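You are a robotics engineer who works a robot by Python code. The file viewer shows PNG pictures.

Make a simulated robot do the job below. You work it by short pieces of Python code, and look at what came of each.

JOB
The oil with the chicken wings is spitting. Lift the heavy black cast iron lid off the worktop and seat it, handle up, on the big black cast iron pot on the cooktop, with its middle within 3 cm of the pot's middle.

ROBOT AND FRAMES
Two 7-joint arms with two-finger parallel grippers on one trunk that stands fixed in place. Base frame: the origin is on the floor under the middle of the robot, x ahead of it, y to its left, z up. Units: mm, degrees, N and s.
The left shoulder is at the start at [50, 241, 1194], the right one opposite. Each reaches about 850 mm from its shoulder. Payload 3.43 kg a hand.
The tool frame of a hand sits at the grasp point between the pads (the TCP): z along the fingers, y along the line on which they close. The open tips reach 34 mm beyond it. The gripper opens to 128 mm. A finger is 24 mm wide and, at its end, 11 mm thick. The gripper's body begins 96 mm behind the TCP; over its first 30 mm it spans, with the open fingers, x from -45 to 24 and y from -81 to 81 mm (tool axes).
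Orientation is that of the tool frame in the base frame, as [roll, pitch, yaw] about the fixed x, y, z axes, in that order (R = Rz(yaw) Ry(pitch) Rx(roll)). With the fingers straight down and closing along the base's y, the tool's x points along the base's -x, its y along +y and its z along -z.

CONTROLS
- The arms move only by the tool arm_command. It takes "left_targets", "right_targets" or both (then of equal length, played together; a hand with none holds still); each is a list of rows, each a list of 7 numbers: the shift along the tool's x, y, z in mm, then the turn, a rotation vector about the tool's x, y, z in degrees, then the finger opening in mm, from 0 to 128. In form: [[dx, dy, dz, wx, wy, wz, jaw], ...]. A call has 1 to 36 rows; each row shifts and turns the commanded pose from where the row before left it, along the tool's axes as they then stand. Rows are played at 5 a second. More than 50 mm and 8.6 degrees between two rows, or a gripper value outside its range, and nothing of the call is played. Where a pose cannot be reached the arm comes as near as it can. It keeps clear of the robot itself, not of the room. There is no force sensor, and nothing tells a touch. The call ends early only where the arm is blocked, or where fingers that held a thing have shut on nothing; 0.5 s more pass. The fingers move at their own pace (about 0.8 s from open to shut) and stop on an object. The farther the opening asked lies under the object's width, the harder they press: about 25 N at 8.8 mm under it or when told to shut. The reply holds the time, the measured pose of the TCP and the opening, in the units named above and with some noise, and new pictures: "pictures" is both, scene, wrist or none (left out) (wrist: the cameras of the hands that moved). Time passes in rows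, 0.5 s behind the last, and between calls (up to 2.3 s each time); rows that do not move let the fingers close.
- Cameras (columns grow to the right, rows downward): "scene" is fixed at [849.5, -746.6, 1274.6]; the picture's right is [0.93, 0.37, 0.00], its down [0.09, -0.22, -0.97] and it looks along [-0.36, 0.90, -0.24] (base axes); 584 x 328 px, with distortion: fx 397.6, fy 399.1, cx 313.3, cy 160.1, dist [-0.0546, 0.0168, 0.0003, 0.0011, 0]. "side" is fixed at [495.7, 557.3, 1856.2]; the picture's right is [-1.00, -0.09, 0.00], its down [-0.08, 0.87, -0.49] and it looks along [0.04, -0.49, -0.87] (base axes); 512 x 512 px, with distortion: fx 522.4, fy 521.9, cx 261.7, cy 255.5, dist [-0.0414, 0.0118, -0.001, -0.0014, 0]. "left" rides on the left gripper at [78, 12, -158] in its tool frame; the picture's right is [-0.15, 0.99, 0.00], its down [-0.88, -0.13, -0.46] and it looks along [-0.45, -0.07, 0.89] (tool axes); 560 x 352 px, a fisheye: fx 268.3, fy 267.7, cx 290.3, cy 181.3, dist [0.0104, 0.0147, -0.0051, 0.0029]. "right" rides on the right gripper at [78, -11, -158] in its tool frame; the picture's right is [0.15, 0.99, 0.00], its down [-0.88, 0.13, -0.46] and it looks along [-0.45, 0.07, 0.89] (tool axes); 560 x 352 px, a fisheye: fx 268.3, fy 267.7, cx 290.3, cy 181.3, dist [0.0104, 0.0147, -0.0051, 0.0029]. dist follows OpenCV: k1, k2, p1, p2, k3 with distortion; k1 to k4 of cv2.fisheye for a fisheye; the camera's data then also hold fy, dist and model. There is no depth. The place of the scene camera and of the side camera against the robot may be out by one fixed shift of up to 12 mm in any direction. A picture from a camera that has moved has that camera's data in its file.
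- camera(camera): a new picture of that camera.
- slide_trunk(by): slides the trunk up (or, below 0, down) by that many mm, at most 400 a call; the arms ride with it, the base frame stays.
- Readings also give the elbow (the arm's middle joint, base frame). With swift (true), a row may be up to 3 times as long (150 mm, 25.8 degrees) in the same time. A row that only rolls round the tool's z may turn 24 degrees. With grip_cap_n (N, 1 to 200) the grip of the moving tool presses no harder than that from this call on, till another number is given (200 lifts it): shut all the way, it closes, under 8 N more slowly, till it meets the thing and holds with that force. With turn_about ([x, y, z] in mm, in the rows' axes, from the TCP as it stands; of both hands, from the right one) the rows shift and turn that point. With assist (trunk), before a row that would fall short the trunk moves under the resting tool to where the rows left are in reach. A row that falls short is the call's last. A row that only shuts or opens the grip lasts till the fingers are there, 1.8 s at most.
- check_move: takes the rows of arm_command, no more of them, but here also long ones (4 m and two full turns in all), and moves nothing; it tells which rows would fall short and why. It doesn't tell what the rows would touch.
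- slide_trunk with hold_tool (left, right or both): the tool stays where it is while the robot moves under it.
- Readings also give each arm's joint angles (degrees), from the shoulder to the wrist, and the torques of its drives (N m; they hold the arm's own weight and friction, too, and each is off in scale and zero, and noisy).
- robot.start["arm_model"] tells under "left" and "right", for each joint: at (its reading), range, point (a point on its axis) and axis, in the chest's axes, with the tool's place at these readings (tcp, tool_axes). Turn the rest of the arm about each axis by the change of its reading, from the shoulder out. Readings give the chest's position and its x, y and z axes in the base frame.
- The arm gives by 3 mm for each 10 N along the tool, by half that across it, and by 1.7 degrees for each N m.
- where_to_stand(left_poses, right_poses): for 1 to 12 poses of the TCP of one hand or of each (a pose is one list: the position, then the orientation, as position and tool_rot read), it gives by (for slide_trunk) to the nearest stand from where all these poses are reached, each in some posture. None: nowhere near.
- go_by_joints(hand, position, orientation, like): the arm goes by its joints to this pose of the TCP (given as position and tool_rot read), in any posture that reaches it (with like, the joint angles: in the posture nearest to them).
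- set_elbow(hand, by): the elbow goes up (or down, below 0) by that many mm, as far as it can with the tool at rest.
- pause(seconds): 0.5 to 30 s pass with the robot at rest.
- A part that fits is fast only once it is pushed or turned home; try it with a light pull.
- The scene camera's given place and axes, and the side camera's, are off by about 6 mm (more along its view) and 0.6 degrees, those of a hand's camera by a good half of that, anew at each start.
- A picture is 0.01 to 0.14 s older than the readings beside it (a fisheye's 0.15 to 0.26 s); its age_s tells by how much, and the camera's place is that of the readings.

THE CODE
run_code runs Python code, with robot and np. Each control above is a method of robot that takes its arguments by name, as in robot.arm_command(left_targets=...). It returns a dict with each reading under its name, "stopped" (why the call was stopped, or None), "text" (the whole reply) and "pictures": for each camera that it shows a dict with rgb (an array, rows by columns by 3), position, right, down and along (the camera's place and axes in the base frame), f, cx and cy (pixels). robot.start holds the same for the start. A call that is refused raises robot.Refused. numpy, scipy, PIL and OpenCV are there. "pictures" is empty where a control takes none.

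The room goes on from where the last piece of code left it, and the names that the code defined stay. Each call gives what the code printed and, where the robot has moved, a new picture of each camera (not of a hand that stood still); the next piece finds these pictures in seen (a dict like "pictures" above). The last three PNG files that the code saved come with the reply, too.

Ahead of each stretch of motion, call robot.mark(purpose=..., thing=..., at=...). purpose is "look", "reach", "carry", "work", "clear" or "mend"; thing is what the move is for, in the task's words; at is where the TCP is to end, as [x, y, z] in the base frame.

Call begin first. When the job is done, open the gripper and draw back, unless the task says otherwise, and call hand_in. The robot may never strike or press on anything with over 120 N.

Request:
begin()

```text
The code runs in /workdir/runs/start0.
clock: 0.0
left_position: [332.4, 169.4, 1340.1]
left_tool_rot: [-179.9, 0.0, -180.0]
left_width: 127.9
left_joint angles: [152.5, 31.5, -103.4, 83.7, -38.0, 115.2, -122.1]
left_joint torques: [8.72, -1.46, 3.13, -3.98, 0.01, 0.06, 0.04]
left_elbow: [182.1, 387.0, 1434.3]
right_position: [358.0, -100.9, 1251.6]
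right_tool_rot: [179.9, 0.1, -180.0]
right_width: 127.7
right_joint angles: [121.7, 26.0, -74.1, 93.2, -56.7, 115.2, -100.9]
right_joint torques: [10.52, -0.26, 4.67, -2.42, 0.06, 0.1, -0.04]
right_elbow: [289.4, -359.2, 1347.2]
trunk travel left (down, up): [-365.0, 36.0]
chest position: [-0.3, 0.2, 1194.4]
chest axes: [[1.0, 0.0, 0.0], [0.0, 1.0, 0.0], [0.0, 0.0, 1.0]]
at 0 s; pictures: scene, right, left, side
```

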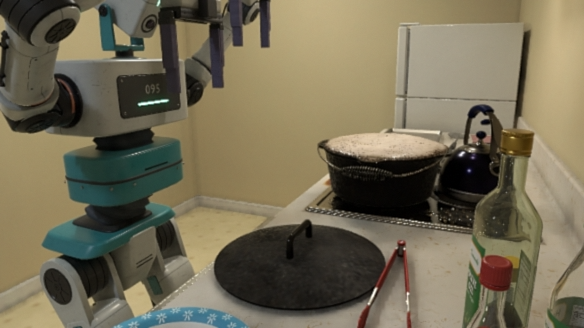

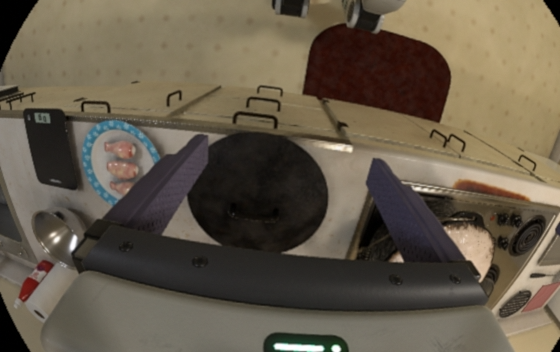

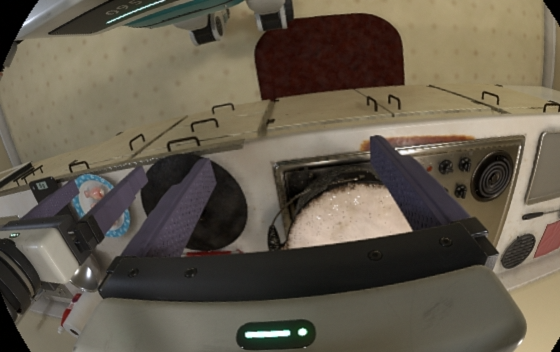

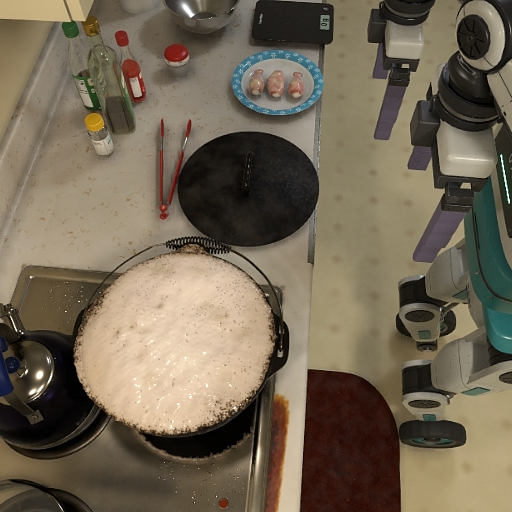

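```python
import cv2, json
from PIL import Image
S=robot.start
for k,v in S.items():
    if k not in('pictures','text'): print(k, v)
P0=S['pictures']
for n,p in P0.items():
    print(n,{k:(v if k!='rgb' else v.shape) for k,v in p.items()})
def up(p,box,s,name,gamma=1.0):
    a=p['rgb'] if isinstance(p,dict) else p
    x0,y0,x1,y1=box
    c=a[y0:y1,x0:x1].astype(np.float32)/255
    c=np.clip(c,0,1)**gamma
    c=cv2.resize(c,None,fx=s,fy=s,interpolation=cv2.INTER_CUBIC)
    Image.fromarray((np.clip(c,0,1)*255).astype(np.uint8)).save(name)
up(P0['scene'],(200,100,520,328),4,'a.png',0.6)
up(P0['side'],(50,110,340,470),3,'b.png',0.6)
up(P0['right'],(160,110,360,270),5,'c.png',0.5)
```

```text
stopped None
clock 0.0
left_position [332.4, 169.4, 1340.1]
left_tool_rot [-179.9, 0.0, -180.0]
left_width 127.9
left_joint angles [152.5, 31.5, -103.4, 83.7, -38.0, 115.2, -122.1]
left_joint torques [8.72, -1.46, 3.13, -3.98, 0.01, 0.06, 0.04]
left_elbow [182.1, 387.0, 1434.3]
right_position [358.0, -100.9, 1251.6]
right_tool_rot [179.9, 0.1, -180.0]
right_width 127.7
right_joint angles [121.7, 26.0, -74.1, 93.2, -56.7, 115.2, -100.9]
right_joint torques [10.52, -0.26, 4.67, -2.42, 0.06, 0.1, -0.04]
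right_elbow [289.4, -359.2, 1347.2]
trunk travel left (down, up) [-365.0, 36.0]
chest position [-0.3, 0.2, 1194.4]
chest axes [[1.0, 0.0, 0.0], [0.0, 1.0, 0.0], [0.0, 0.0, 1.0]]
arm_model {'left': {'at': [152.5, 31.53, -103.42, 83.67, -37.97, 115.16, -122.14], 'range': [[-66.0, 170.0], [-23.0, 147.0], [-147.0, 147.0], [2.0, 144.0], [-164.0, 164.0], [-115.0, 115.0], [-172.0, 172.0]], 'point': [[50.0, 176.7, 0.0], [50.0, 241.1, 0.0], [86.6, 289.8, 70.3], [180.8, 386.7, 241.2], [233.9, 325.4, 296.3], [332.1, 169.0, 383.1], [332.1, 169.0, 328.1]], 'axis': [[0.0, -1.0, 0.0], [-0.887, 0.0, 0.4618], [-0.3936, -0.523, -0.756], [0.8067, 0.1978, -0.5568], [-0.4815, 0.7663, -0.4253], [0.8467, 0.532, 0.0], [-0.0001, 0.0001, 1.0]], 'slides': [False, False, False, False, False, False, False], 'tcp': [332.2, 169.0, 147.1], 'tool_axes': [[-1.0, -0.0001, -0.0001], [-0.0001, 1.0, -0.0001], [0.0001, -0.0001, -1.0]]}, 'right': {'at': [121.69, 25.98, -74.15, 93.25, -56.7, 115.16, -100.95], 'range': [[-66.0, 170.0], [-23.0, 147.0], [-147.0, 147.0], [2.0, 144.0], [-164.0, 164.0], [-115.0, 115.0], [-172.0, 172.0]], 'point': [[50.0, -176.8, 0.0], [50.0, -241.2, 0.0], [121.1, -281.9, 43.9], [291.4, -359.7, 155.5], [323.4, -282.2, 206.3], [358.4, -101.0, 293.3], [358.4, -100.9, 238.3]], 'axis': [[0.0, -1.0, 0.0], [0.5253, 0.0, -0.8509], [0.7649, -0.4381, 0.4722], [-0.6071, -0.2455, 0.7557], [0.1715, 0.8882, 0.4263], [-0.9818, 0.1898, -0.0005], [0.0008, 0.0012, -1.0]], 'slides': [False, False, False, False, False, False, False], 'tcp': [358.6, -100.7, 57.3], 'tool_axes': [[-1.0, -0.0001, -0.0008], [-0.0001, 1.0, 0.0012], [0.0008, 0.0012, -1.0]]}}
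scene {'position': array([ 849.5, -746.6, 1274.6]), 'right': array([0.9301, 0.3673, 0.    ]), 'down': array([ 0.0886, -0.2243, -0.9705]), 'along': array([-0.3564,  0.9027, -0.2412]), 'f': 397.6, 'cx': 313.3, 'cy': 160.1, 'fy': 399.1, 'dist': array([-0.0546,  0.0168,  0.0003,  0.0011,  0.    ]), 'model': 'radial', 'age_s': 0.077, 'rgb': (328, 584, 3)}
right {'position': array([ 281.4, -112.4, 1409.9]), 'right': array([-0.1465,  0.9892,  0.0012]), 'down': array([0.8803, 0.1299, 0.4563]), 'along': array([ 0.4512,  0.068 , -0.8898]), 'f': 268.3, 'cx': 290.3, 'cy': 181.3, 'fy': 267.7, 'dist': array([ 0.0104,  0.0147, -0.0051,  0.0029]), 'model': 'fisheye', 'age_s': 0.236, 'rgb': (352, 560, 3)}
left {'position': array([ 254.4,  180. , 1499.7]), 'right': array([ 0.1452,  0.9894, -0.0019]), 'down': array([ 0.8808, -0.1283,  0.4557]), 'along': array([ 0.4507, -0.0678, -0.8901]), 'f': 268.3, 'cx': 290.3, 'cy': 181.3, 'fy': 267.7, 'dist': array([ 0.0104,  0.0147, -0.0051,  0.0029]), 'model': 'fisheye', 'age_s': 0.233, 'rgb': (352, 560, 3)}
side {'position': array([ 495.7,  557.3, 1856.2]), 'right': array([-0.9959, -0.0908,  0.    ]), 'down': array([-0.079 ,  0.8666, -0.4927]), 'along': array([ 0.0447, -0.4907, -0.8702]), 'f': 522.4, 'cx': 261.7, 'cy': 255.5, 'fy': 521.9, 'dist': array([-0.0414,  0.0118, -0.001 , -0.0014,  0.    ]), 'model': 'radial', 'age_s': 0.11, 'rgb': (512, 512, 3)}
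at 0 s; pictures: a.png, b.png, c.png
```

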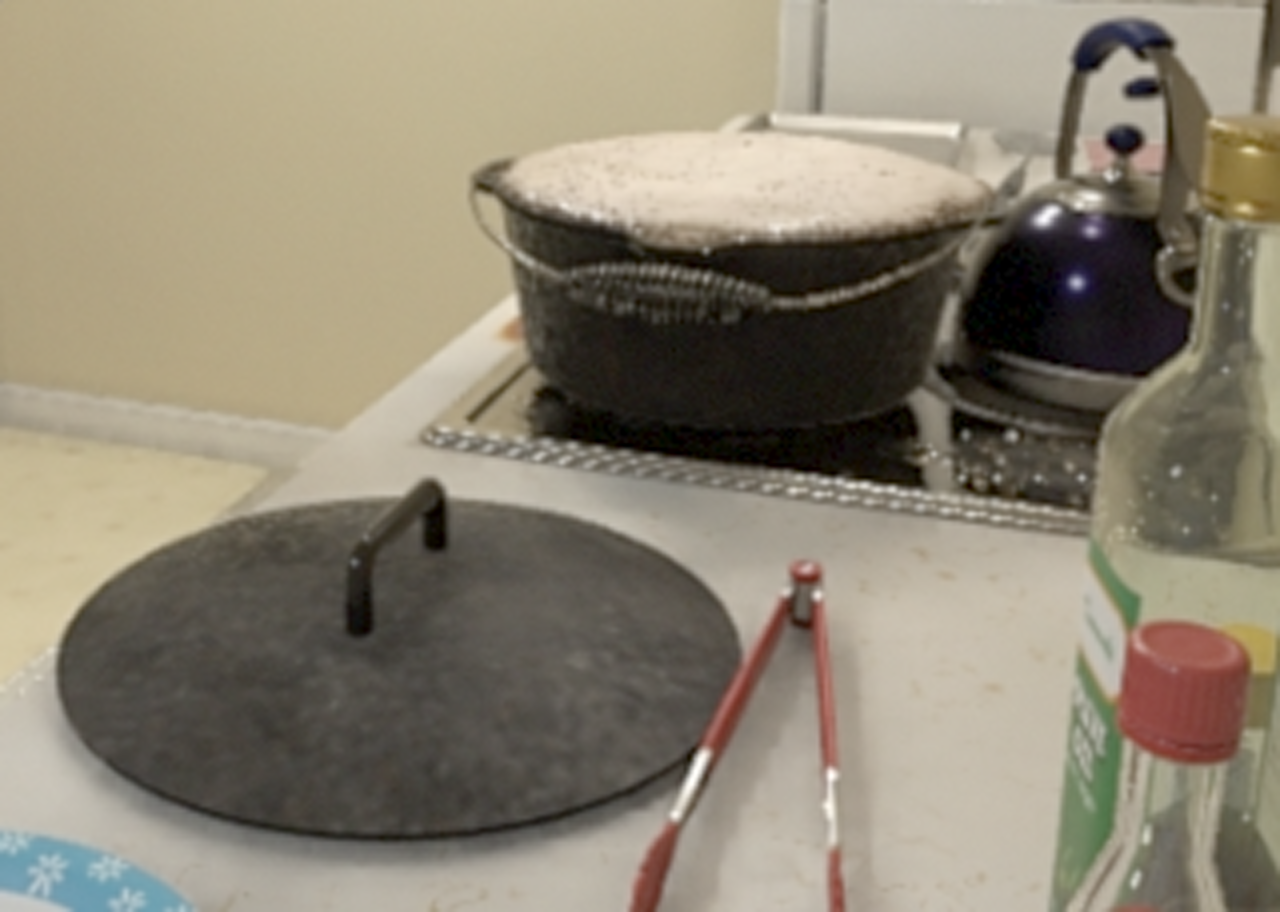

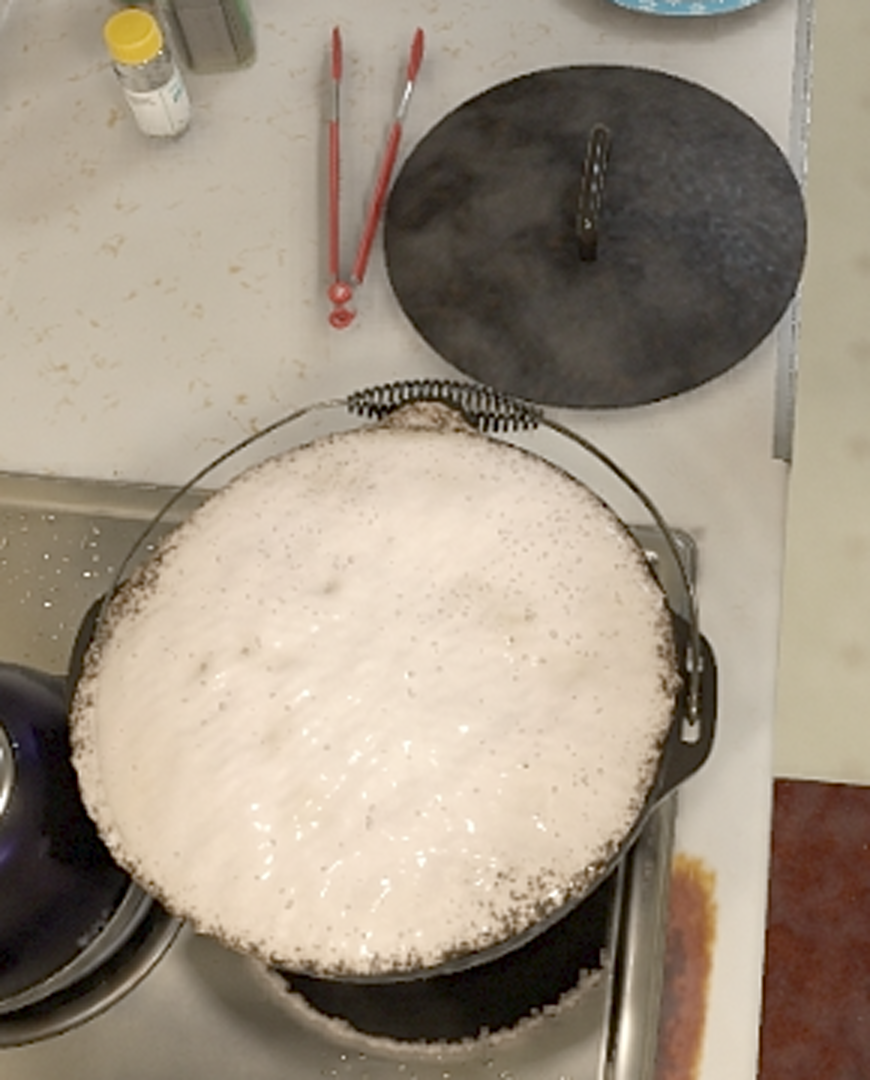

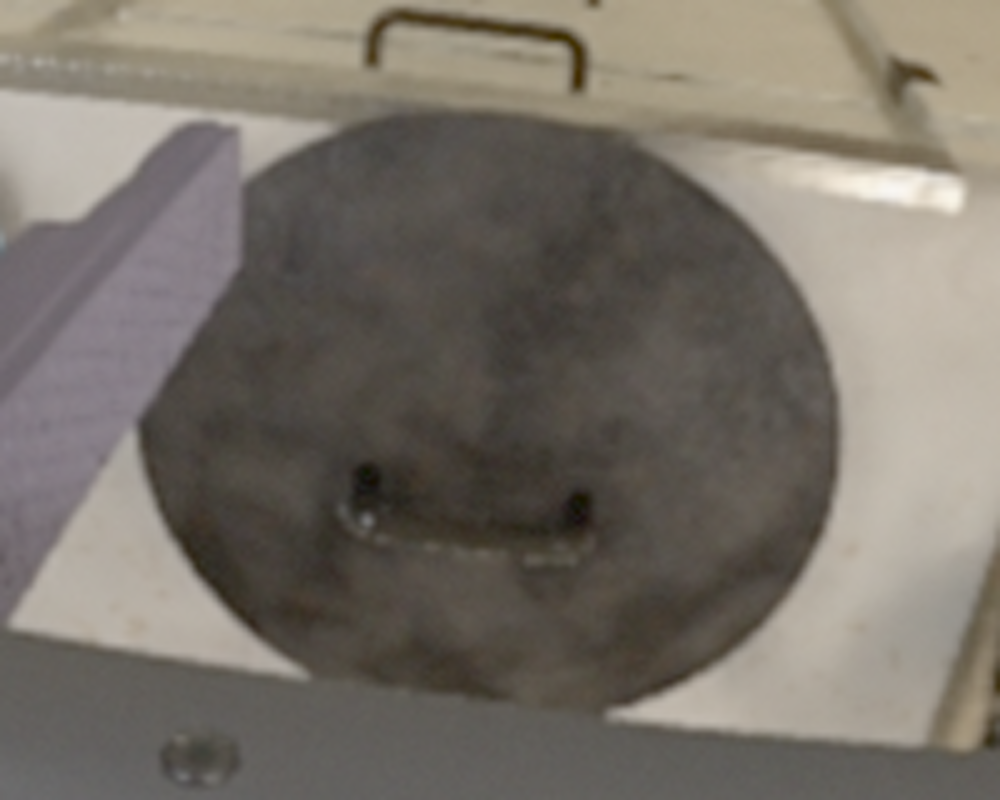

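```python
from scipy.optimize import least_squares
from scipy.spatial.transform import Rotation as Rot
from scipy import ndimage as ndi
def KD(p):
    return np.array([[p['f'],0,p['cx']],[0,p['fy'],p['cy']],[0,0,1.]]),np.array(p['dist'],float)
def Rc(p): return np.array([p['right'],p['down'],p['along']],float)
def proj(p,X):
    X=np.atleast_2d(np.array(X,float)); Xc=(X-p['position'])@Rc(p).T
    K,D=KD(p)
    if p['model']=='fisheye':
        uv,_=cv2.fisheye.projectPoints(Xc.reshape(-1,1,3),np.zeros(3),np.zeros(3),K,D)
    else:
        uv,_=cv2.projectPoints(Xc.reshape(-1,1,3),np.zeros(3),np.zeros(3),K,D)
    return uv.reshape(-1,2)
def ray(p,uv):
    uv=np.atleast_2d(np.array(uv,float)).reshape(-1,1,2);K,D=KD(p)
    n=cv2.fisheye.undistortPoints(uv,K,D) if p['model']=='fisheye' else cv2.undistortPoints(uv,K,D)
    n=n.reshape(-1,2); d=np.c_[n,np.ones(len(n))]@Rc(p)
    return d/np.linalg.norm(d,axis=1,keepdims=True)
def onz(p,uv,z):
    d=ray(p,uv); t=(z-p['position'][2])/d[:,2]
    return p['position']+d*t[:,None]
def tri(obs):
    A=np.zeros((3,3));b=np.zeros(3)
    for p,uv in obs:
        d=ray(p,uv)[0];M=np.eye(3)-np.outer(d,d);A+=M;b+=M@p['position']
    X=np.linalg.solve(A,b)
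    return X,[np.round(proj(p,X)[0]-uv,1) for p,uv in obs]
def z2o(pts,box,s): return (np.array(pts,float)+0.5)/s-0.5+np.array(box[:2])
A=lambda q:z2o(q,(200,100),4); B=lambda q:z2o(q,(50,110),3); C=lambda q:z2o(q,(160,110),5)
sc,sd,rc,lc=P0['scene'],P0['side'],P0['right'],P0['left']
print('foot+y',tri([(sc,A((435,545))),(sd,B((588,254))),(rc,C((580,503)))]))
print('foot-y',tri([(sc,A((358,629))),(rc,C((367,477)))]))
print('top+y',tri([(sc,A((432,489))),(sd,B((590,220))),(rc,C((580,553)))]))
print('top-y',tri([(sc,A((360,555))),(sd,B((601,131))),(rc,C((358,525)))]))
# edge points
def edges(p,c,r,z,angs,w=5,sign=1):
    g=p['rgb'].astype(float).mean(2); out=[]
    for a in angs:
        q=proj(p,[[c[0]+r*np.cos(a),c[1]+r*np.sin(a),z],[c[0]+r*np.cos(a+.01),c[1]+r*np.sin(a+.01),z],[c[0],c[1],z]])
        t=q[1]-q[0];n=np.array([t[1],-t[0]]);n/=np.linalg.norm(n)
        if n@(q[0]-q[2])<0:n=-n
        s=np.arange(-w,w+.01,.1);pp=q[0]+s[:,None]*n
        v=ndi.map_coordinates(g,[pp[:,1],pp[:,0]],order=1);dv=ndi.gaussian_filter1d(v,5,order=1)*sign
        i=np.argmax(dv)
        if dv[i]*10>15 and 3<i<len(s)-4: out.append(pp[i])
    return np.array(out)
lid_sd=B([(386,240),(807,232),(600,65),(595,408),(450,110),(750,118),(440,350),(750,350)])
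lid_sc=A([(58,670),(741,660),(400,836),(240,515),(560,511),(150,775),(620,797)])
lid_rc=C([(838,430),(140,430),(480,112),(760,240),(770,600),(220,600),(290,152)])
def fitc(sets,x0):
    def f(x):
        return np.concatenate([np.linalg.norm(onz(p,uv,x[2])[:,:2]-x[:2],axis=1)-x[3] for p,uv in sets])
    r=least_squares(f,x0,loss='soft_l1'); return r.x,np.std(r.fun)
for s in ([(sd,lid_sd),(sc,lid_sc)],[(sd,lid_sd),(rc,lid_rc)],[(sc,lid_sc),(rc,lid_rc)],[(sd,lid_sd),(sc,lid_sc),(rc,lid_rc)]):
    print(fitc(s,[600,-150,900,150]))
up(P0['left'],(250,140,450,270),5,'c.png',0.6)
up(P0['scene'],(305,115,475,225),7,'a.png',0.5)
```

```text
foot+y (array([585.93969569, -98.25483722, 951.83782468]), [array([1.3, 0.2]), array([1.8, 0.4]), array([-0.5,  0.8])])
foot-y (array([ 584.42991347, -185.94124099,  951.1308318 ]), [array([ 0.5, -0.2]), array([-0.2, -0.4])])
top+y (array([ 585.62997609, -100.14339795,  984.30378269]), [array([ 1.4, -1.3]), array([1. , 1.7]), array([-2.3, -0.3])])
top-y (array([ 586.47306789, -184.032564  ,  984.62475164]), [array([ 1.2, -0. ]), array([1. , 0.2]), array([-0.5,  0.1])])
(array([ 588.47933335, -142.92900675,  930.06214791,  155.3121547 ]), np.float64(2.2691664736222448))
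(array([ 588.27766637, -144.09048284,  926.31550274,  155.28440253]), np.float64(3.4478791916596876))
(array([ 584.1336733 , -141.37349051,  929.62902552,  152.83468544]), np.float64(3.2871811519916663))
(array([ 587.60946414, -142.4974519 ,  929.53940278,  155.08492506]), np.float64(3.425409687368889))
at 0 s; pictures: c.png, a.png
```

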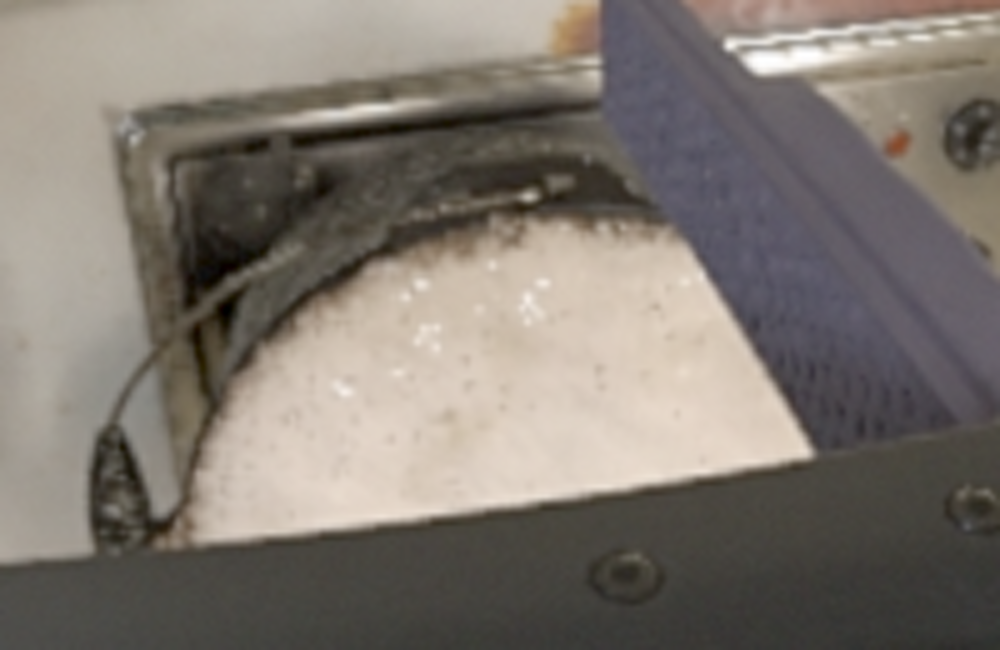

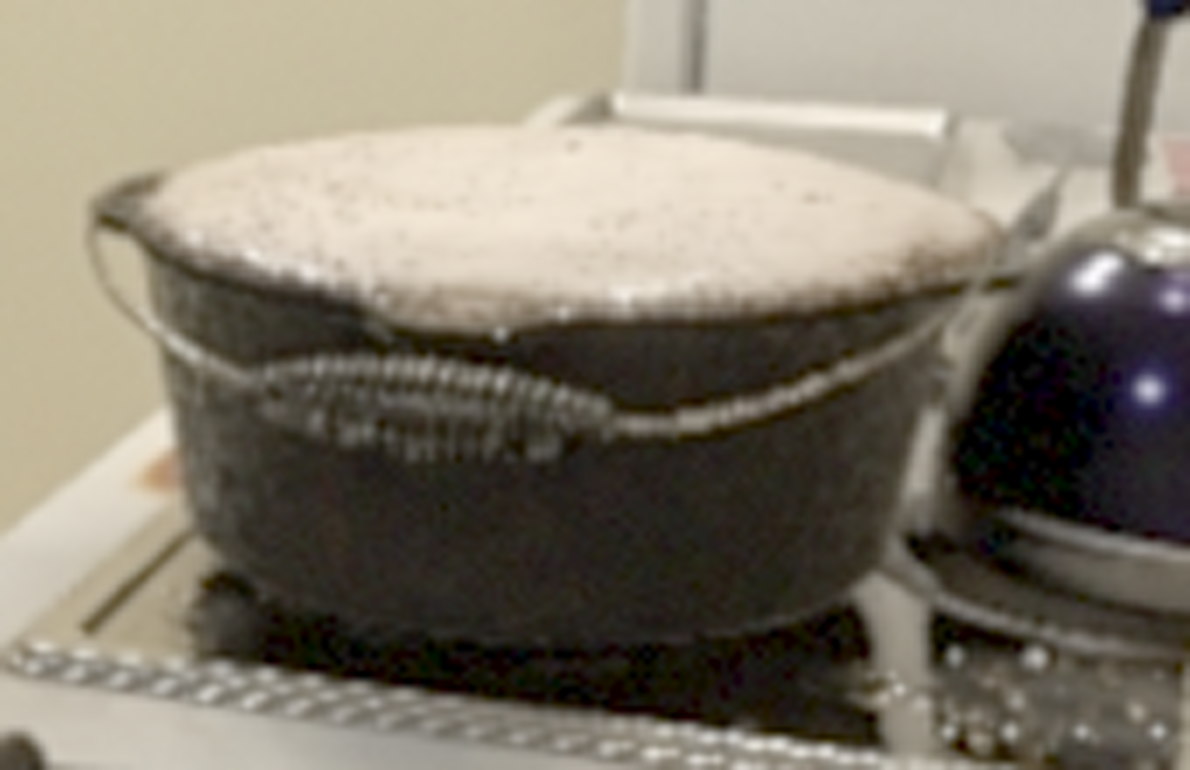

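```python
A2=lambda q:z2o(q,(305,115),7); L2=lambda q:z2o(q,(250,140),5)
pot_sd=B([(250,468),(180,530),(330,436),(530,452),(600,500),(650,570),(620,860),(530,940),(400,980),(290,972),(190,925),(110,845),(75,760)])
pot_sc=A2([(150,240),(220,275),(320,300),(620,322),(760,318),(880,298),(950,280)])
pot_lc=L2([(185,490),(210,410),(270,325),(370,255),(480,212),(600,205)])
for s in ([(sd,pot_sd),(sc,pot_sc)],[(sd,pot_sd),(lc,pot_lc)],[(sd,pot_sd),(sc,pot_sc),(lc,pot_lc)]):
    print(fitc(s,[620,250,1070,150]))
def circ(x,n=720):
    a=np.linspace(0,2*np.pi,n);return np.c_[x[0]+x[3]*np.cos(a),x[1]+x[3]*np.sin(a),np.full(n,x[2])]
def fitpx(sets,x0):
    def f(x):
        o=[]
        for p,uv in sets:
            q=proj(p,circ(x,1440));d=np.linalg.norm(uv[:,None]-q[None],axis=2);i=d.argmin(1).clip(0,1438)
            t=q[i+1]-q[i];t/=np.linalg.norm(t,axis=1,keepdims=True);e=uv-q[i]
            o.append(e[:,0]*t[:,1]-e[:,1]*t[:,0])
        return np.concatenate(o)
    r=least_squares(f,x0,loss='soft_l1',diff_step=1e-4); return r.x,np.std(r.fun)
pot,e=fitpx([(sd,pot_sd),(sc,pot_sc),(lc,pot_lc)],[630,290,1070,150]);print('pot',pot,e)
lid,e=fitpx([(sd,lid_sd),(sc,lid_sc),(rc,lid_rc)],[587,-142,929,155]);print('lid',lid,e)
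print('spring mid',tri([(sc,A2((432,405))),(sd,B((445,402))),(lc,L2((120,510)))]))
print('bail end',tri([(sc,A2((112,215))),(sd,B((692,716))),(lc,L2((535,192)))]))
print('cooktop corner',tri([(sc,A((420,438))),(sd,B((694,534))),(lc,L2((118,118)))]))
print('red dot',tri([(sd,(223,503)),(lc,L2((897,143)))]))
print('tongs',tri([(sd,B((340,292))),(sc,A((806,570)))]))
def over(p,box,s,name,curves,gamma=.6):
    up(p,box,s,name,gamma);im=np.array(Image.open(name))
    for c in curves:
        q=(proj(p,c)-np.array(box[:2])+.5)*s-.5
        for u in q: cv2.circle(im,(int(round(u[0])),int(round(u[1]))),1,(0,255,0),-1)
    Image.fromarray(im).save(name)
H=np.r_[np.linspace([586,-99,951],[586,-99,985],10),np.linspace([586,-99,985],[585,-185,985],20),np.linspace([585,-185,985],[585,-185,951],10)]
cs=[circ(pot,150),circ(lid,150),H]
over(sc,(200,100,520,328),4,'a.png',cs);over(sd,(50,110,340,470),3,'b.png',cs);over(lc,(130,130,450,270),4,'c.png',cs)
```

```text
(array([ 665.89321152,  252.69005017, 1011.33463859,  167.33596027]), np.float64(37.68261480267574))
(array([ 657.80531767,  267.8672847 , 1052.17875789,  159.34040556]), np.float64(2.806745281762559))
(array([ 652.16499186,  269.42755506, 1059.79643197,  157.89578438]), np.float64(4.636293286987374))
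pot [ 655.01645697  269.57776031 1058.56744162  158.36467183] 1.8986395980451918
lid [ 586.84222547 -142.30320201  928.74239423  154.34386264] 1.307988099022444
spring mid (array([ 648.45551689,   82.52397338, 1033.10287859]), [array([0.2, 1.6]), array([4.1, 2. ]), array([-0.1,  4. ])])
bail end (array([ 484.85907393,  268.69247582, 1051.28452028]), [array([ 4.9, -0.9]), array([ 4.3, -1.6]), array([-1.7, -3.4])])
cooktop corner (array([495.01787734, 101.33560499, 922.24524179]), [array([1.3, 0.1]), array([1.9, 0.6]), array([-0.7,  0.6])])
red dot (array([564.570756  , 498.91390268, 915.11776339]), [array([0., 0.]), array([-0.,  0.])])
tongs (array([756.04078616, -52.89588836, 949.03264544]), [array([ 2., -0.]), array([ 2.3, -0.1])])
at 0 s; pictures: a.png, b.png, c.png
```

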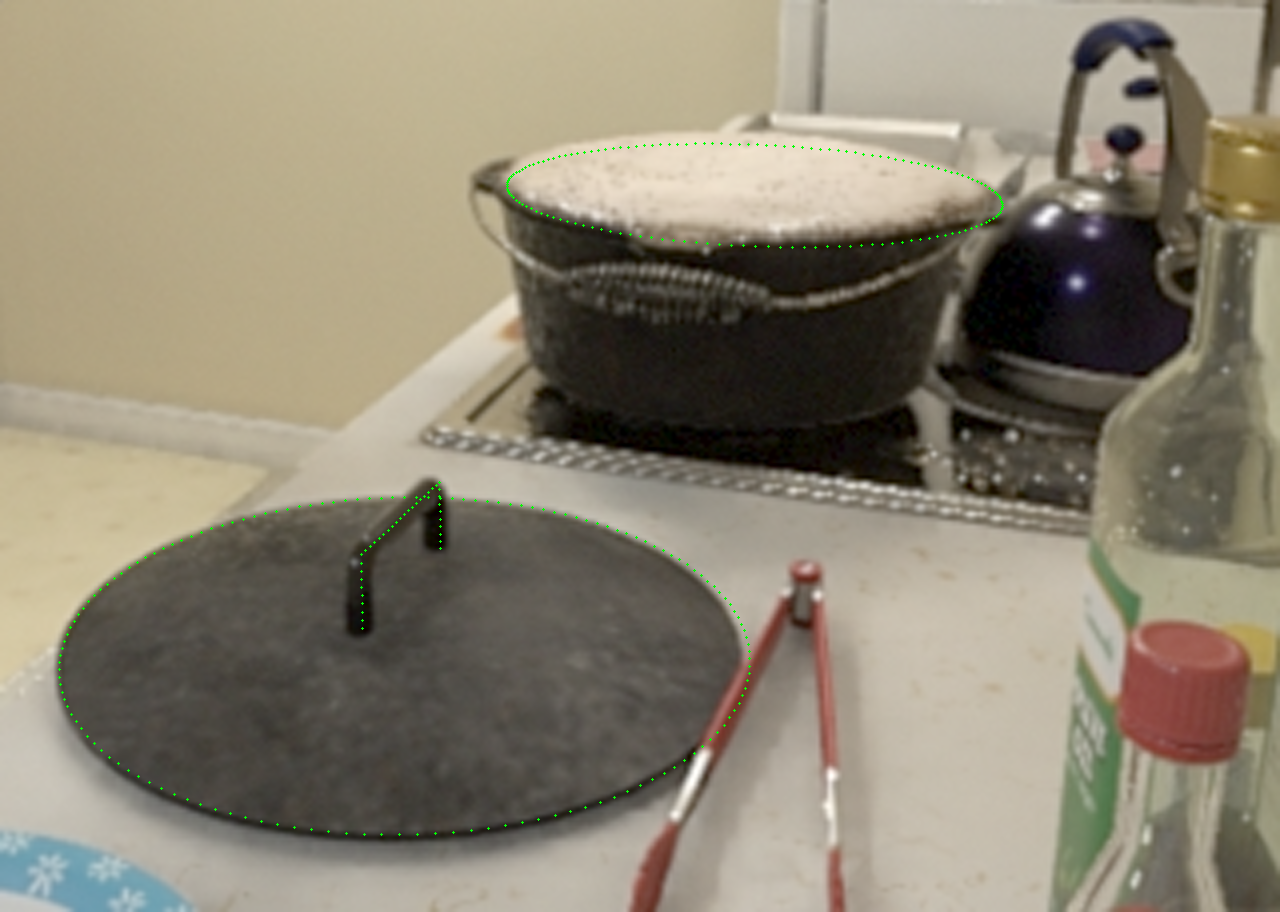

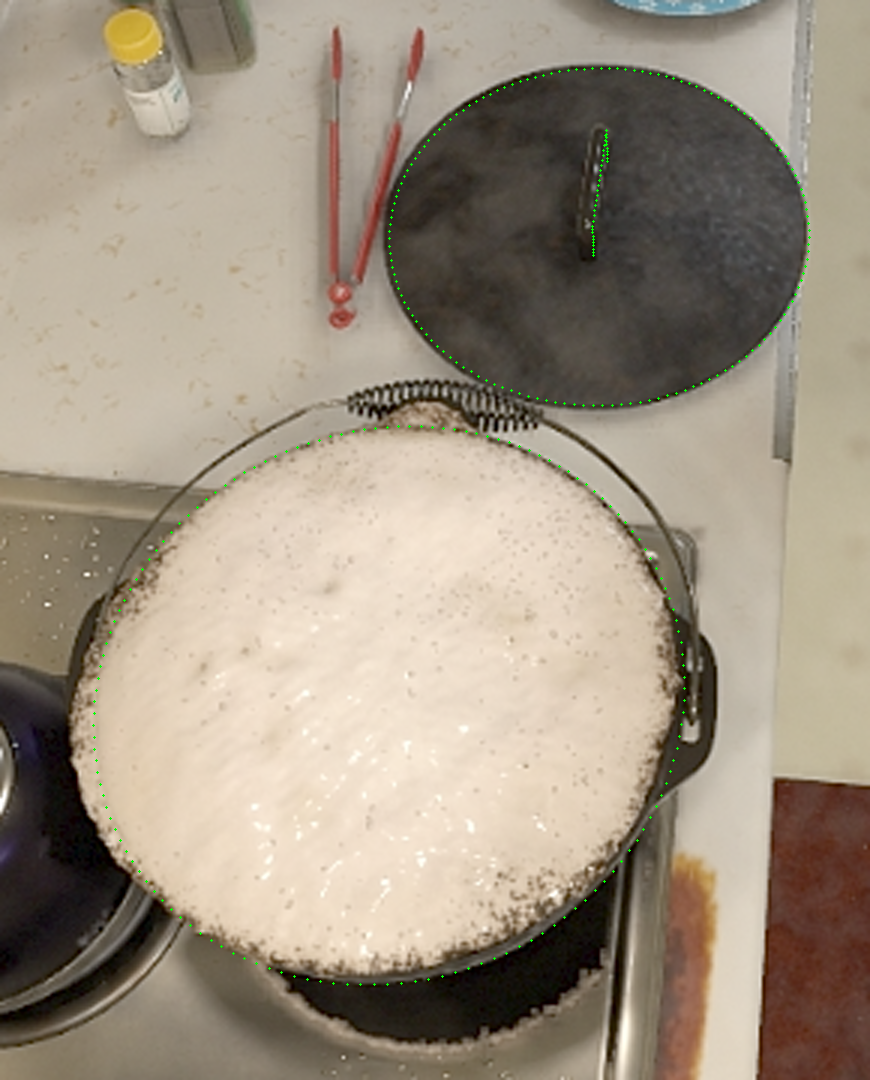

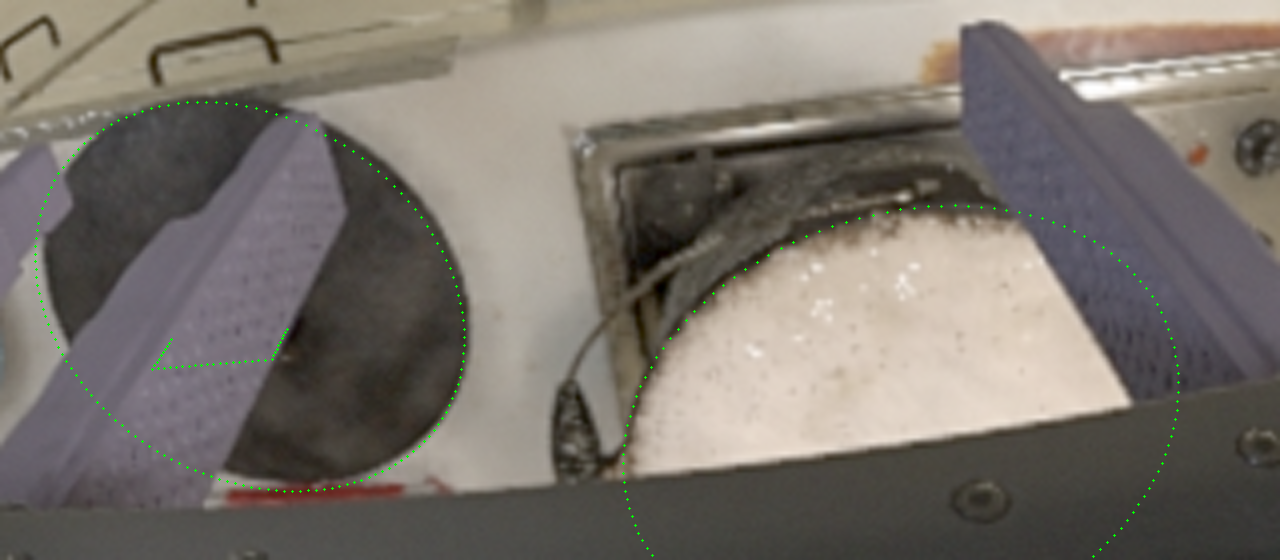

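```python
AM=S['arm_model']
def fk(h,q,chest=(0,0,1194.4)):
    m=AM[h];R=np.eye(3);t=np.zeros(3);pts=[];axs=[]
    for i in range(7):
        a=np.array(m['axis'][i]);a=a/np.linalg.norm(a);p=np.array(m['point'][i])
        pts.append(R@p+t+chest);axs.append(R@a)
        Ri=Rot.from_rotvec(a*np.radians(q[i]-m['at'][i])).as_matrix()
        t=R@(p-Ri@p)+t;R=R@Ri
    return R@np.array(m['tcp'])+t+chest,R@np.array(m['tool_axes']).T,np.array(pts),np.array(axs)
def Rg(th,yaw,side):
    th=np.radians(th);z=np.array([np.sin(th),0,-np.cos(th)]);x=np.array([0,side,0.]);y=np.cross(z,x)
    return Rot.from_euler('z',yaw,degrees=True).as_matrix()@np.c_[x,y,z]
def rpy(R): return [float(v) for v in Rot.from_matrix(R).as_euler('xyz',degrees=True)]
def Rof(e): return Rot.from_euler('xyz',e,degrees=True).as_matrix()
def rows_from(p0,R0,poses):
    out=[]
    for p,R,j in poses:
        out.append([float(v) for v in list(R0.T@(np.array(p)-p0))+list(Rot.from_matrix(R0.T@R).as_rotvec(degrees=True))+[j]]);p0=np.array(p);R0=R
    return out
bar0=np.array([586,-142,985.]);bar1=np.array([655,270,1118.])
np.set_printoptions(precision=1,suppress=True,linewidth=160)
for h,th,yaw in (('right',55,40),('right',60,40),('left',45,0)):
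  for side in (1,-1):
    Ra=Rg(th,0,side);Rb=Rg(th,yaw,side)
    ps=[(bar0-Ra[:,2]*100,Ra,40),(bar0-Ra[:,2]*16,Ra,40),(bar0-Ra[:,2]*16+[0,0,180],Ra,40),(bar1-Rb[:,2]*16+[0,0,45],Rb,40),(bar1-Rb[:,2]*16,Rb,40)]
    r=robot.check_move(**{h+'_targets':rows_from(np.array(S[h+'_position']),Rof(S[h+'_tool_rot']),ps)})
    print(h,th,yaw,side,r['text'],'\n')
```

```text
right 55 40 1 right hand would fall short: row 4, 5 (row 4: the arm would meet the robot's body; short by 25.0 mm and 2.0 degrees; no clear posture reaches the last pose from here; it does with the tool turned by [10.0, -11.0, 0.0] degrees about the base axes; with assist the robot looks for a place from which the rows are in reach) 

right 55 40 -1 right hand would fall short: row 4, 5 (row 4: joint 3, 7 at its end (1 is at the shoulder); short by 286.0 mm and 28.0 degrees; no clear posture reaches the last pose from here; it does with the tool turned by [10.0, -11.0, 0.0] degrees about the base axes; with assist the robot looks for a place from which the rows are in reach) 

right 60 40 1 right hand would fall short: row 4, 5 (row 4: the arm would meet the robot's body; short by 7.0 mm and 1.0 degrees; another posture of the arm reaches the last pose; with assist the robot looks for a place from which the rows are in reach) 

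right 60 40 -1 right hand would fall short: row 4, 5 (row 4: the arm would meet the robot's body; short by 151.0 mm and 15.0 degrees; no clear posture reaches the last pose from here; it does with the tool turned by [10.0, -11.0, 0.0] degrees about the base axes; with assist the robot looks for a place from which the rows are in reach) 

left 45 0 1 left hand would fall short: row 1, 2, 3, 4, 5 (row 1: the arm would meet the other arm; short by 257.0 mm and 55.0 degrees; another posture of the arm reaches the last pose; with assist the robot looks for a place from which the rows are in reach) 

left 45 0 -1 left hand would fall short: row 1, 2, 3, 4 (row 1: the arm would meet the other arm; short by 188.0 mm and 40.0 degrees; another posture of the arm reaches the last pose; with assist the robot looks for a place from which the rows are in reach)
at 0 s; pictures: scene, side
```

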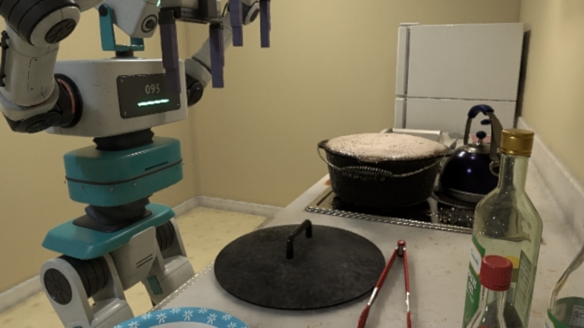

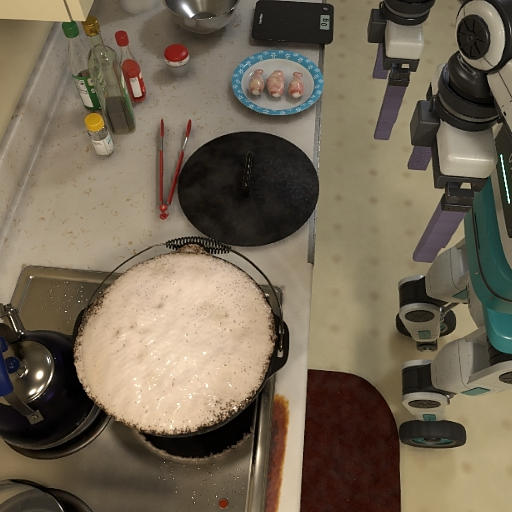

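```python
pL=np.array(S['left_position']);RL=Rof(S['left_tool_rot']);pR=np.array(S['right_position']);RR=Rof(S['right_tool_rot'])
for th in (40,50):
 for side in (1,-1):
  for aside in ([350,-300,1270],):
    Ra=Rg(th,0,side);Rb=Ra
    ps=[(bar0-Ra[:,2]*100,Ra,40),(bar0-Ra[:,2]*16,Ra,40),(bar0-Ra[:,2]*16+[0,0,180],Ra,40),(bar1-Rb[:,2]*16+[0,0,45],Rb,40),(bar1-Rb[:,2]*16,Rb,40),(bar1-Rb[:,2]*150,Rb,40)]
    r=robot.check_move(left_targets=rows_from(pL,RL,ps),right_targets=rows_from(pR,RR,[(aside,RR,128)]*len(ps)))
    print(th,side,aside,r['text'],'\n')
print({k:v for k,v in r.items() if k!='pictures'})
def ik(h,p,R,q0,w=0.02):
    rg=np.array(AM[h]['range'])
    def f(q):
        a,b,_,_=fk(h,q);return np.r_[a-p,300*Rot.from_matrix(R.T@b).as_rotvec(),w*(q-q0)]
    q0=np.clip(q0,rg[:,0]+.01,rg[:,1]-.01)
    r=least_squares(f,q0,bounds=(rg[:,0],rg[:,1]));return r.x,np.linalg.norm(r.fun[:6])
def slerp(Ra,Rb,t): return Ra@Rot.from_rotvec(Rot.from_matrix(Ra.T@Rb).as_rotvec()*t).as_matrix()
for side in (1,-1):
    Ra=Rg(45,0,side);q=np.array(S['left_joint angles']);p0,R0=pL,RL
    for p in (bar0-Ra[:,2]*100,bar0-Ra[:,2]*16,bar0-Ra[:,2]*16+[0,0,180],bar1-Ra[:,2]*16+[0,0,45],bar1-Ra[:,2]*16,bar1-Ra[:,2]*150):
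        for t in np.linspace(0,1,15)[1:]: q,e=ik('left',p0+(p-p0)*t,slerp(R0,Ra,t),q)
        p0,R0=p,Ra;a,b,pts,axs=fk('left',q)
        print(side,q,round(e,1),'elbow',pts[3],'wrist',pts[5],'tau30N',np.array([axs[i]@np.cross(a+16*b[:,2]-pts[i],[0,0,30])/1000 for i in range(7)]))
```

```text
40 1 [350, -300, 1270] left hand would fall short: row 1, 2, 3, 4, 5, 6 (row 1: joint 7 at its end (1 is at the shoulder); short by 10.0 mm and 2.0 degrees; another posture of the arm reaches the last pose; with assist the robot looks for a place from which the rows are in reach) 

40 -1 [350, -300, 1270] left hand would fall short: row 1, 3 (row 1: the arm would meet the robot's body; short by 48.0 mm and 10.0 degrees; another posture of the arm reaches the last pose; with assist the robot looks for a place from which the rows are in reach) 

50 1 [350, -300, 1270] left hand would fall short: row 1, 3, 4, 5, 6 (row 1: the arm would meet the robot's body; short by 20.0 mm and 4.0 degrees; another posture of the arm reaches the last pose; with assist the robot looks for a place from which the rows are in reach) 

50 -1 [350, -300, 1270] left hand would fall short: row 1 (row 1: the arm would meet the robot's body; short by 53.0 mm and 11.0 degrees; another posture of the arm reaches the last pose; with assist the robot looks for a place from which the rows are in reach) 

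{'stopped': None, 'text': "left hand would fall short: row 1 (row 1: the arm would meet the robot's body; short by 53.0 mm and 11.0 degrees; another posture of the arm reaches the last pose; with assist the robot looks for a place from which the rows are in reach)", 'left hand would fall short': "row 1 (row 1: the arm would meet the robot's body; short by 53.0 mm and 11.0 degrees; another posture of the arm reaches the last pose; with assist the robot looks for a place from which the rows are in reach)"}
1 [ 123.6  -18.3 -116.8   82.1  -98.3   65.9 -165.3] 0.0 elbow [ 295.3  126.7 1346.8] wrist [ 348.4 -141.9 1222.6] tau30N [14.3  6.4  4.6 -7.9 -4.7  1.4  0. ]
1 [ 112.6  -21.3 -124.6   69.1 -102.4   59.3 -169.8] 0.0 elbow [ 315.5  113.3 1292.6] wrist [ 407.8 -141.9 1163.2] tau30N [16.1  4.4  4.1 -8.2 -4.5  0.9  0. ]
1 [ 134.6  -15.7 -118.4   76.6  -90.    61.1 -172. ] 46.0 elbow [ 265.7  140.4 1393.9] wrist [ 373.8 -126.9 1308.7] tau30N [ 15.6   7.9   3.5 -10.   -5.1   0.3   0. ]
1 [ 143.3   33.3 -147.   108.2 -121.6   40.5 -172. ] 84.6 elbow [ 221.8  402.4 1396.8] wrist [ 432.4  228.8 1270.6] tau30N [17.8 -0.1  9.7 -9.6 -4.1  0.5  0. ]
1 [ 138.6   34.5 -147.   107.5 -124.8   39.6 -172. ] 68.0 elbow [ 235.6  407.8 1379.5] wrist [ 440.   236.3 1240.8] tau30N [17.9 -0.2 10.  -8.9 -3.9  0.6  0. ]
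1 [ 159.9   36.3 -147.   124.5 -112.    49.3 -172. ] 91.5 elbow [ 153.8  415.7 1429.4] wrist [ 343.5  211.3 1316.8] tau30N [ 15.1   0.2   9.  -10.   -4.8   0.6   0. ]
-1 [ 132.   -23.  -124.6   82.   -88.1   56.5   15.3] 0.0 elbow [ 265.   104.9 1372.5] wrist [ 348.4 -142.1 1222.6] tau30N [14.3  7.7  2.3 -9.4 -4.3  1.4 -0. ]
-1 [ 115.1  -23.  -127.9   69.1  -98.6   56.4   10.8] 0.0 elbow [ 308.1  105.5 1301.6] wrist [ 407.8 -142.1 1163.2] tau30N [16.1  4.9  3.3 -8.8 -4.4  1.  -0. ]
-1 [ 128.8  -17.8 -113.3   61.4  -84.8   68.4  -10.6] 0.0 elbow [ 280.5  129.  1369.8] wrist [ 407.8 -142.1 1343.2] tau30N [16.1  7.2  3.6 -8.9 -4.9 -1.  -0. ]
-1 [ 134.8   42.5 -127.8   92.1  -91.8   52.1  -39.7] 0.0 elbow [ 228.4  438.9 1354.2] wrist [ 476.8  269.9 1341.2] tau30N [18.1 -0.6 11.8 -7.1 -3.2 -3.4 -0. ]
-1 [ 131.6   43.3 -130.3   95.5  -98.3   48.   -33.7] 0.0 elbow [ 234.9  442.7 1341.5] wrist [ 476.8  269.9 1296.2] tau30N [18.2 -0.6 12.  -6.8 -3.3 -3.  -0. ]
-1 [ 149.4   51.9 -126.8  109.   -89.5   63.2  -35.9] 0.0 elbow [ 164.   475.2 1363.8] wrist [ 382.1  269.9 1391. ] tau30N [15.3 -0.7 11.8 -7.2 -3.9 -3.1 -0. ]
at 0 s; pictures: scene, side
```

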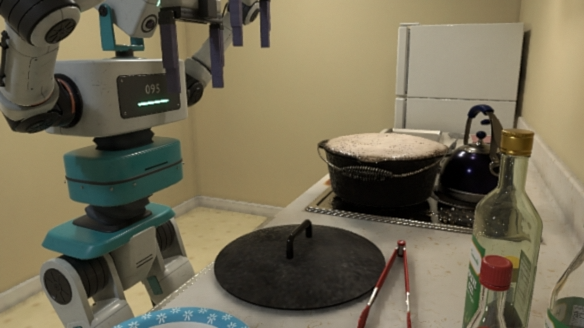

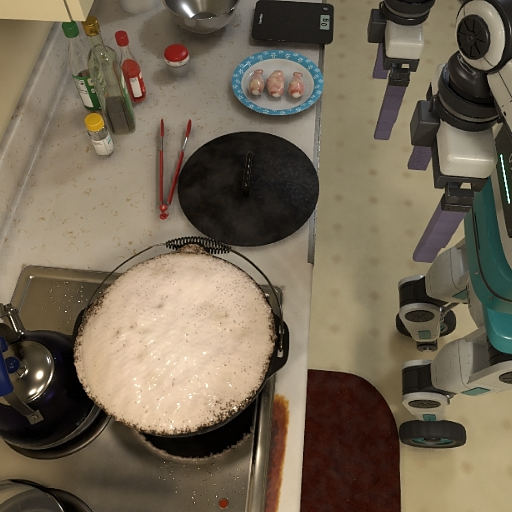

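```python
def Rg2(th,yaw,lean): return Rg(th,yaw,-1)@Rot.from_euler('y',lean,degrees=True).as_matrix()
def ease(n,a=0.25):
    t=(np.arange(n)+.5)/n;v=np.minimum(1,np.minimum(t/a,(1-t)/a));return np.cumsum(v)/v.sum()
RG=Rg2(47,-0.5,10);print(RG,rpy(RG))
pre=bar0-RG[:,2]*65
N=18
sL=ease(N);sR=np.r_[ease(7,.3),np.ones(N-7)]
aside=np.array([350,-290,1265.])
posesL=[(pL+(pre-pL)*s,slerp(RL,RG,s),128+(36-128)*s) for s in sL]
posesR=[(pR+(aside-pR)*s,RR,128) for s in sR]
rowsL=rows_from(pL,RL,posesL);rowsR=rows_from(pR,RR,posesR)
for rr in (rowsL,rowsR):
    a=np.array(rr);print(np.linalg.norm(a[:,:3],axis=1).max(),np.linalg.norm(a[:,3:6],axis=1).max())
g=bar0-RG[:,2]*16;g1=bar1-RG[:,2]*16
ext=[(g,RG,24),(g+[0,0,60],RG,24),(g+[10,20,185],RG,24),(g1+[0,0,50],RG,24),(g1,RG,24),(g1-RG[:,2]*150,RG,24)]
r=robot.check_move(left_targets=rows_from(pL,RL,posesL+ext),right_targets=rows_from(pR,RR,posesR+[posesR[-1]]*len(ext)))
print(r['text'])
```

```text
[[-0.1 -0.7  0.7]
 [-1.   0.  -0.2]
 [ 0.1 -0.7 -0.7]] [-132.56275310618628, -6.801373537994253, -97.84815994747416]
35.34994216544972 7.0313747894504
38.685446651646465 0.0
every row is in reach
at 0 s; pictures: scene, side
```

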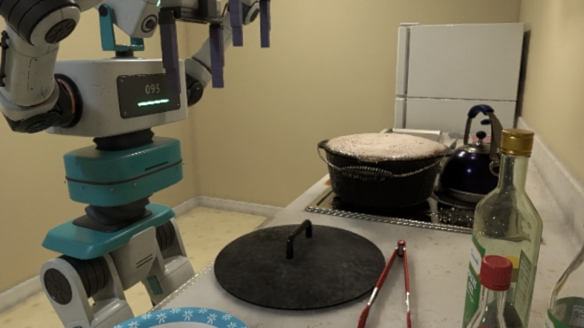

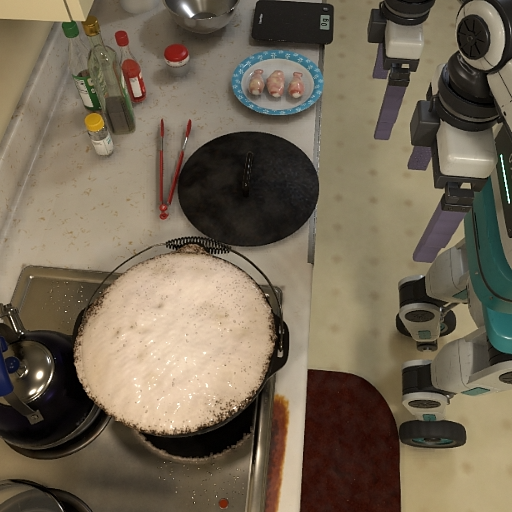

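```python
robot.mark(purpose='reach',thing='handle of the black cast iron lid',at=[float(v) for v in g])
r1=robot.arm_command(left_targets=rowsL,right_targets=rowsR)
print(r1['text']);cp,cR=pre.copy(),RG.copy();print(pre,rpy(RG))
```

```text
clock: 4.0
left_position: [538.5, -130.9, 1030.1]
left_tool_rot: [-132.7, -6.5, -97.9]
left_width: 36.3
left_joint angles: [123.0, -12.3, -123.7, 90.1, -110.4, 50.7, 22.7]
left_joint torques: [13.34, 4.6, 3.7, -3.52, -0.64, 0.2, 0.08]
left_elbow: [307.9, 160.8, 1348.7]
right_position: [350.4, -287.4, 1267.2]
right_tool_rot: [179.9, 0.1, -180.0]
right_width: 127.7
right_joint angles: [148.2, 52.7, -106.7, 97.1, -50.6, 115.3, -131.6]
right_joint torques: [7.85, -6.44, 4.47, -3.16, 0.1, 0.17, 0.0]
right_elbow: [160.7, -477.7, 1364.7]
left joints allow a turn about the tool's z of: [20.0, -190.0]
right joints allow a turn about the tool's z of: [310.0, -40.0]
trunk travel left (down, up): [-365.0, 36.0]
chest position: [-0.2, 0.2, 1194.1]
chest axes: [[1.0, 0.0, -0.0002], [0.0, 1.0, 0.0], [0.0002, 0.0, 1.0]]
[ 539.3 -130.3 1028.7] [-132.56275310618628, -6.801373537994253, -97.84815994747416]
at 4 s; pictures: scene, right, left, side
```

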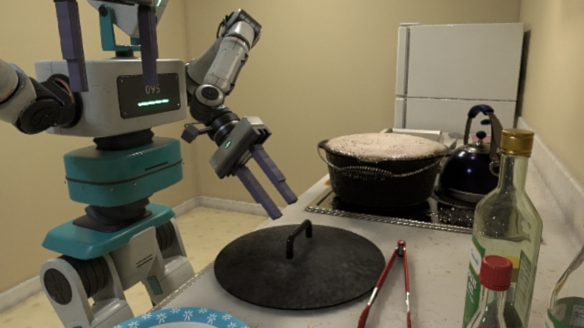

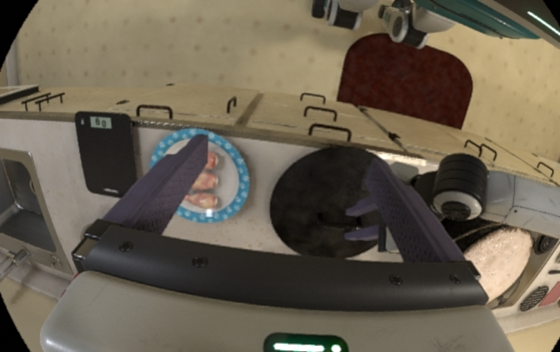

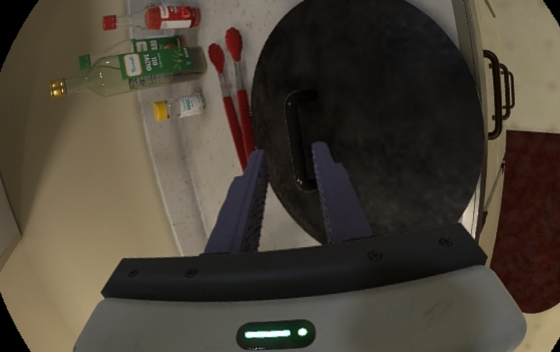

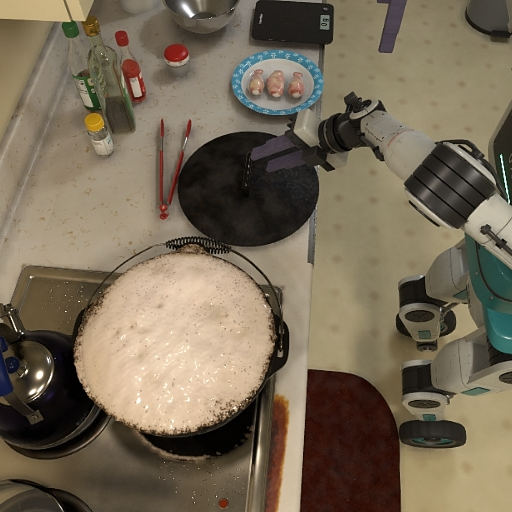

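```python
P1=dict(seen)
def fingers(r):
    p=np.array(r['left_position']);R=Rof(r['left_tool_rot']);w=r['left_width']/2;o=[]
    for s in (1,-1):
        c=[[-12,s*w,34],[12,s*w,34],[12,s*(w+11),34],[-12,s*(w+11),34]]
        for i in range(4): o+=list(np.linspace(c[i],c[(i+1)%4],5))
        for x in (-12,12): o+=list(np.linspace([x,s*w,34],[x,s*w,-60],12))
    return np.array(o)@R.T+p
F=fingers(r1)
over(P1['left'],(230,60,380,230),6,'a.png',[F,H,circ(lid,150)],0.45)
over(P1['scene'],(230,160,340,270),8,'b.png',[F,H],0.5)
over(P1['side'],(220,115,330,215),8,'c.png',[F,H],0.5)
```

```text
at 4 s; pictures: a.png, b.png, c.png
```

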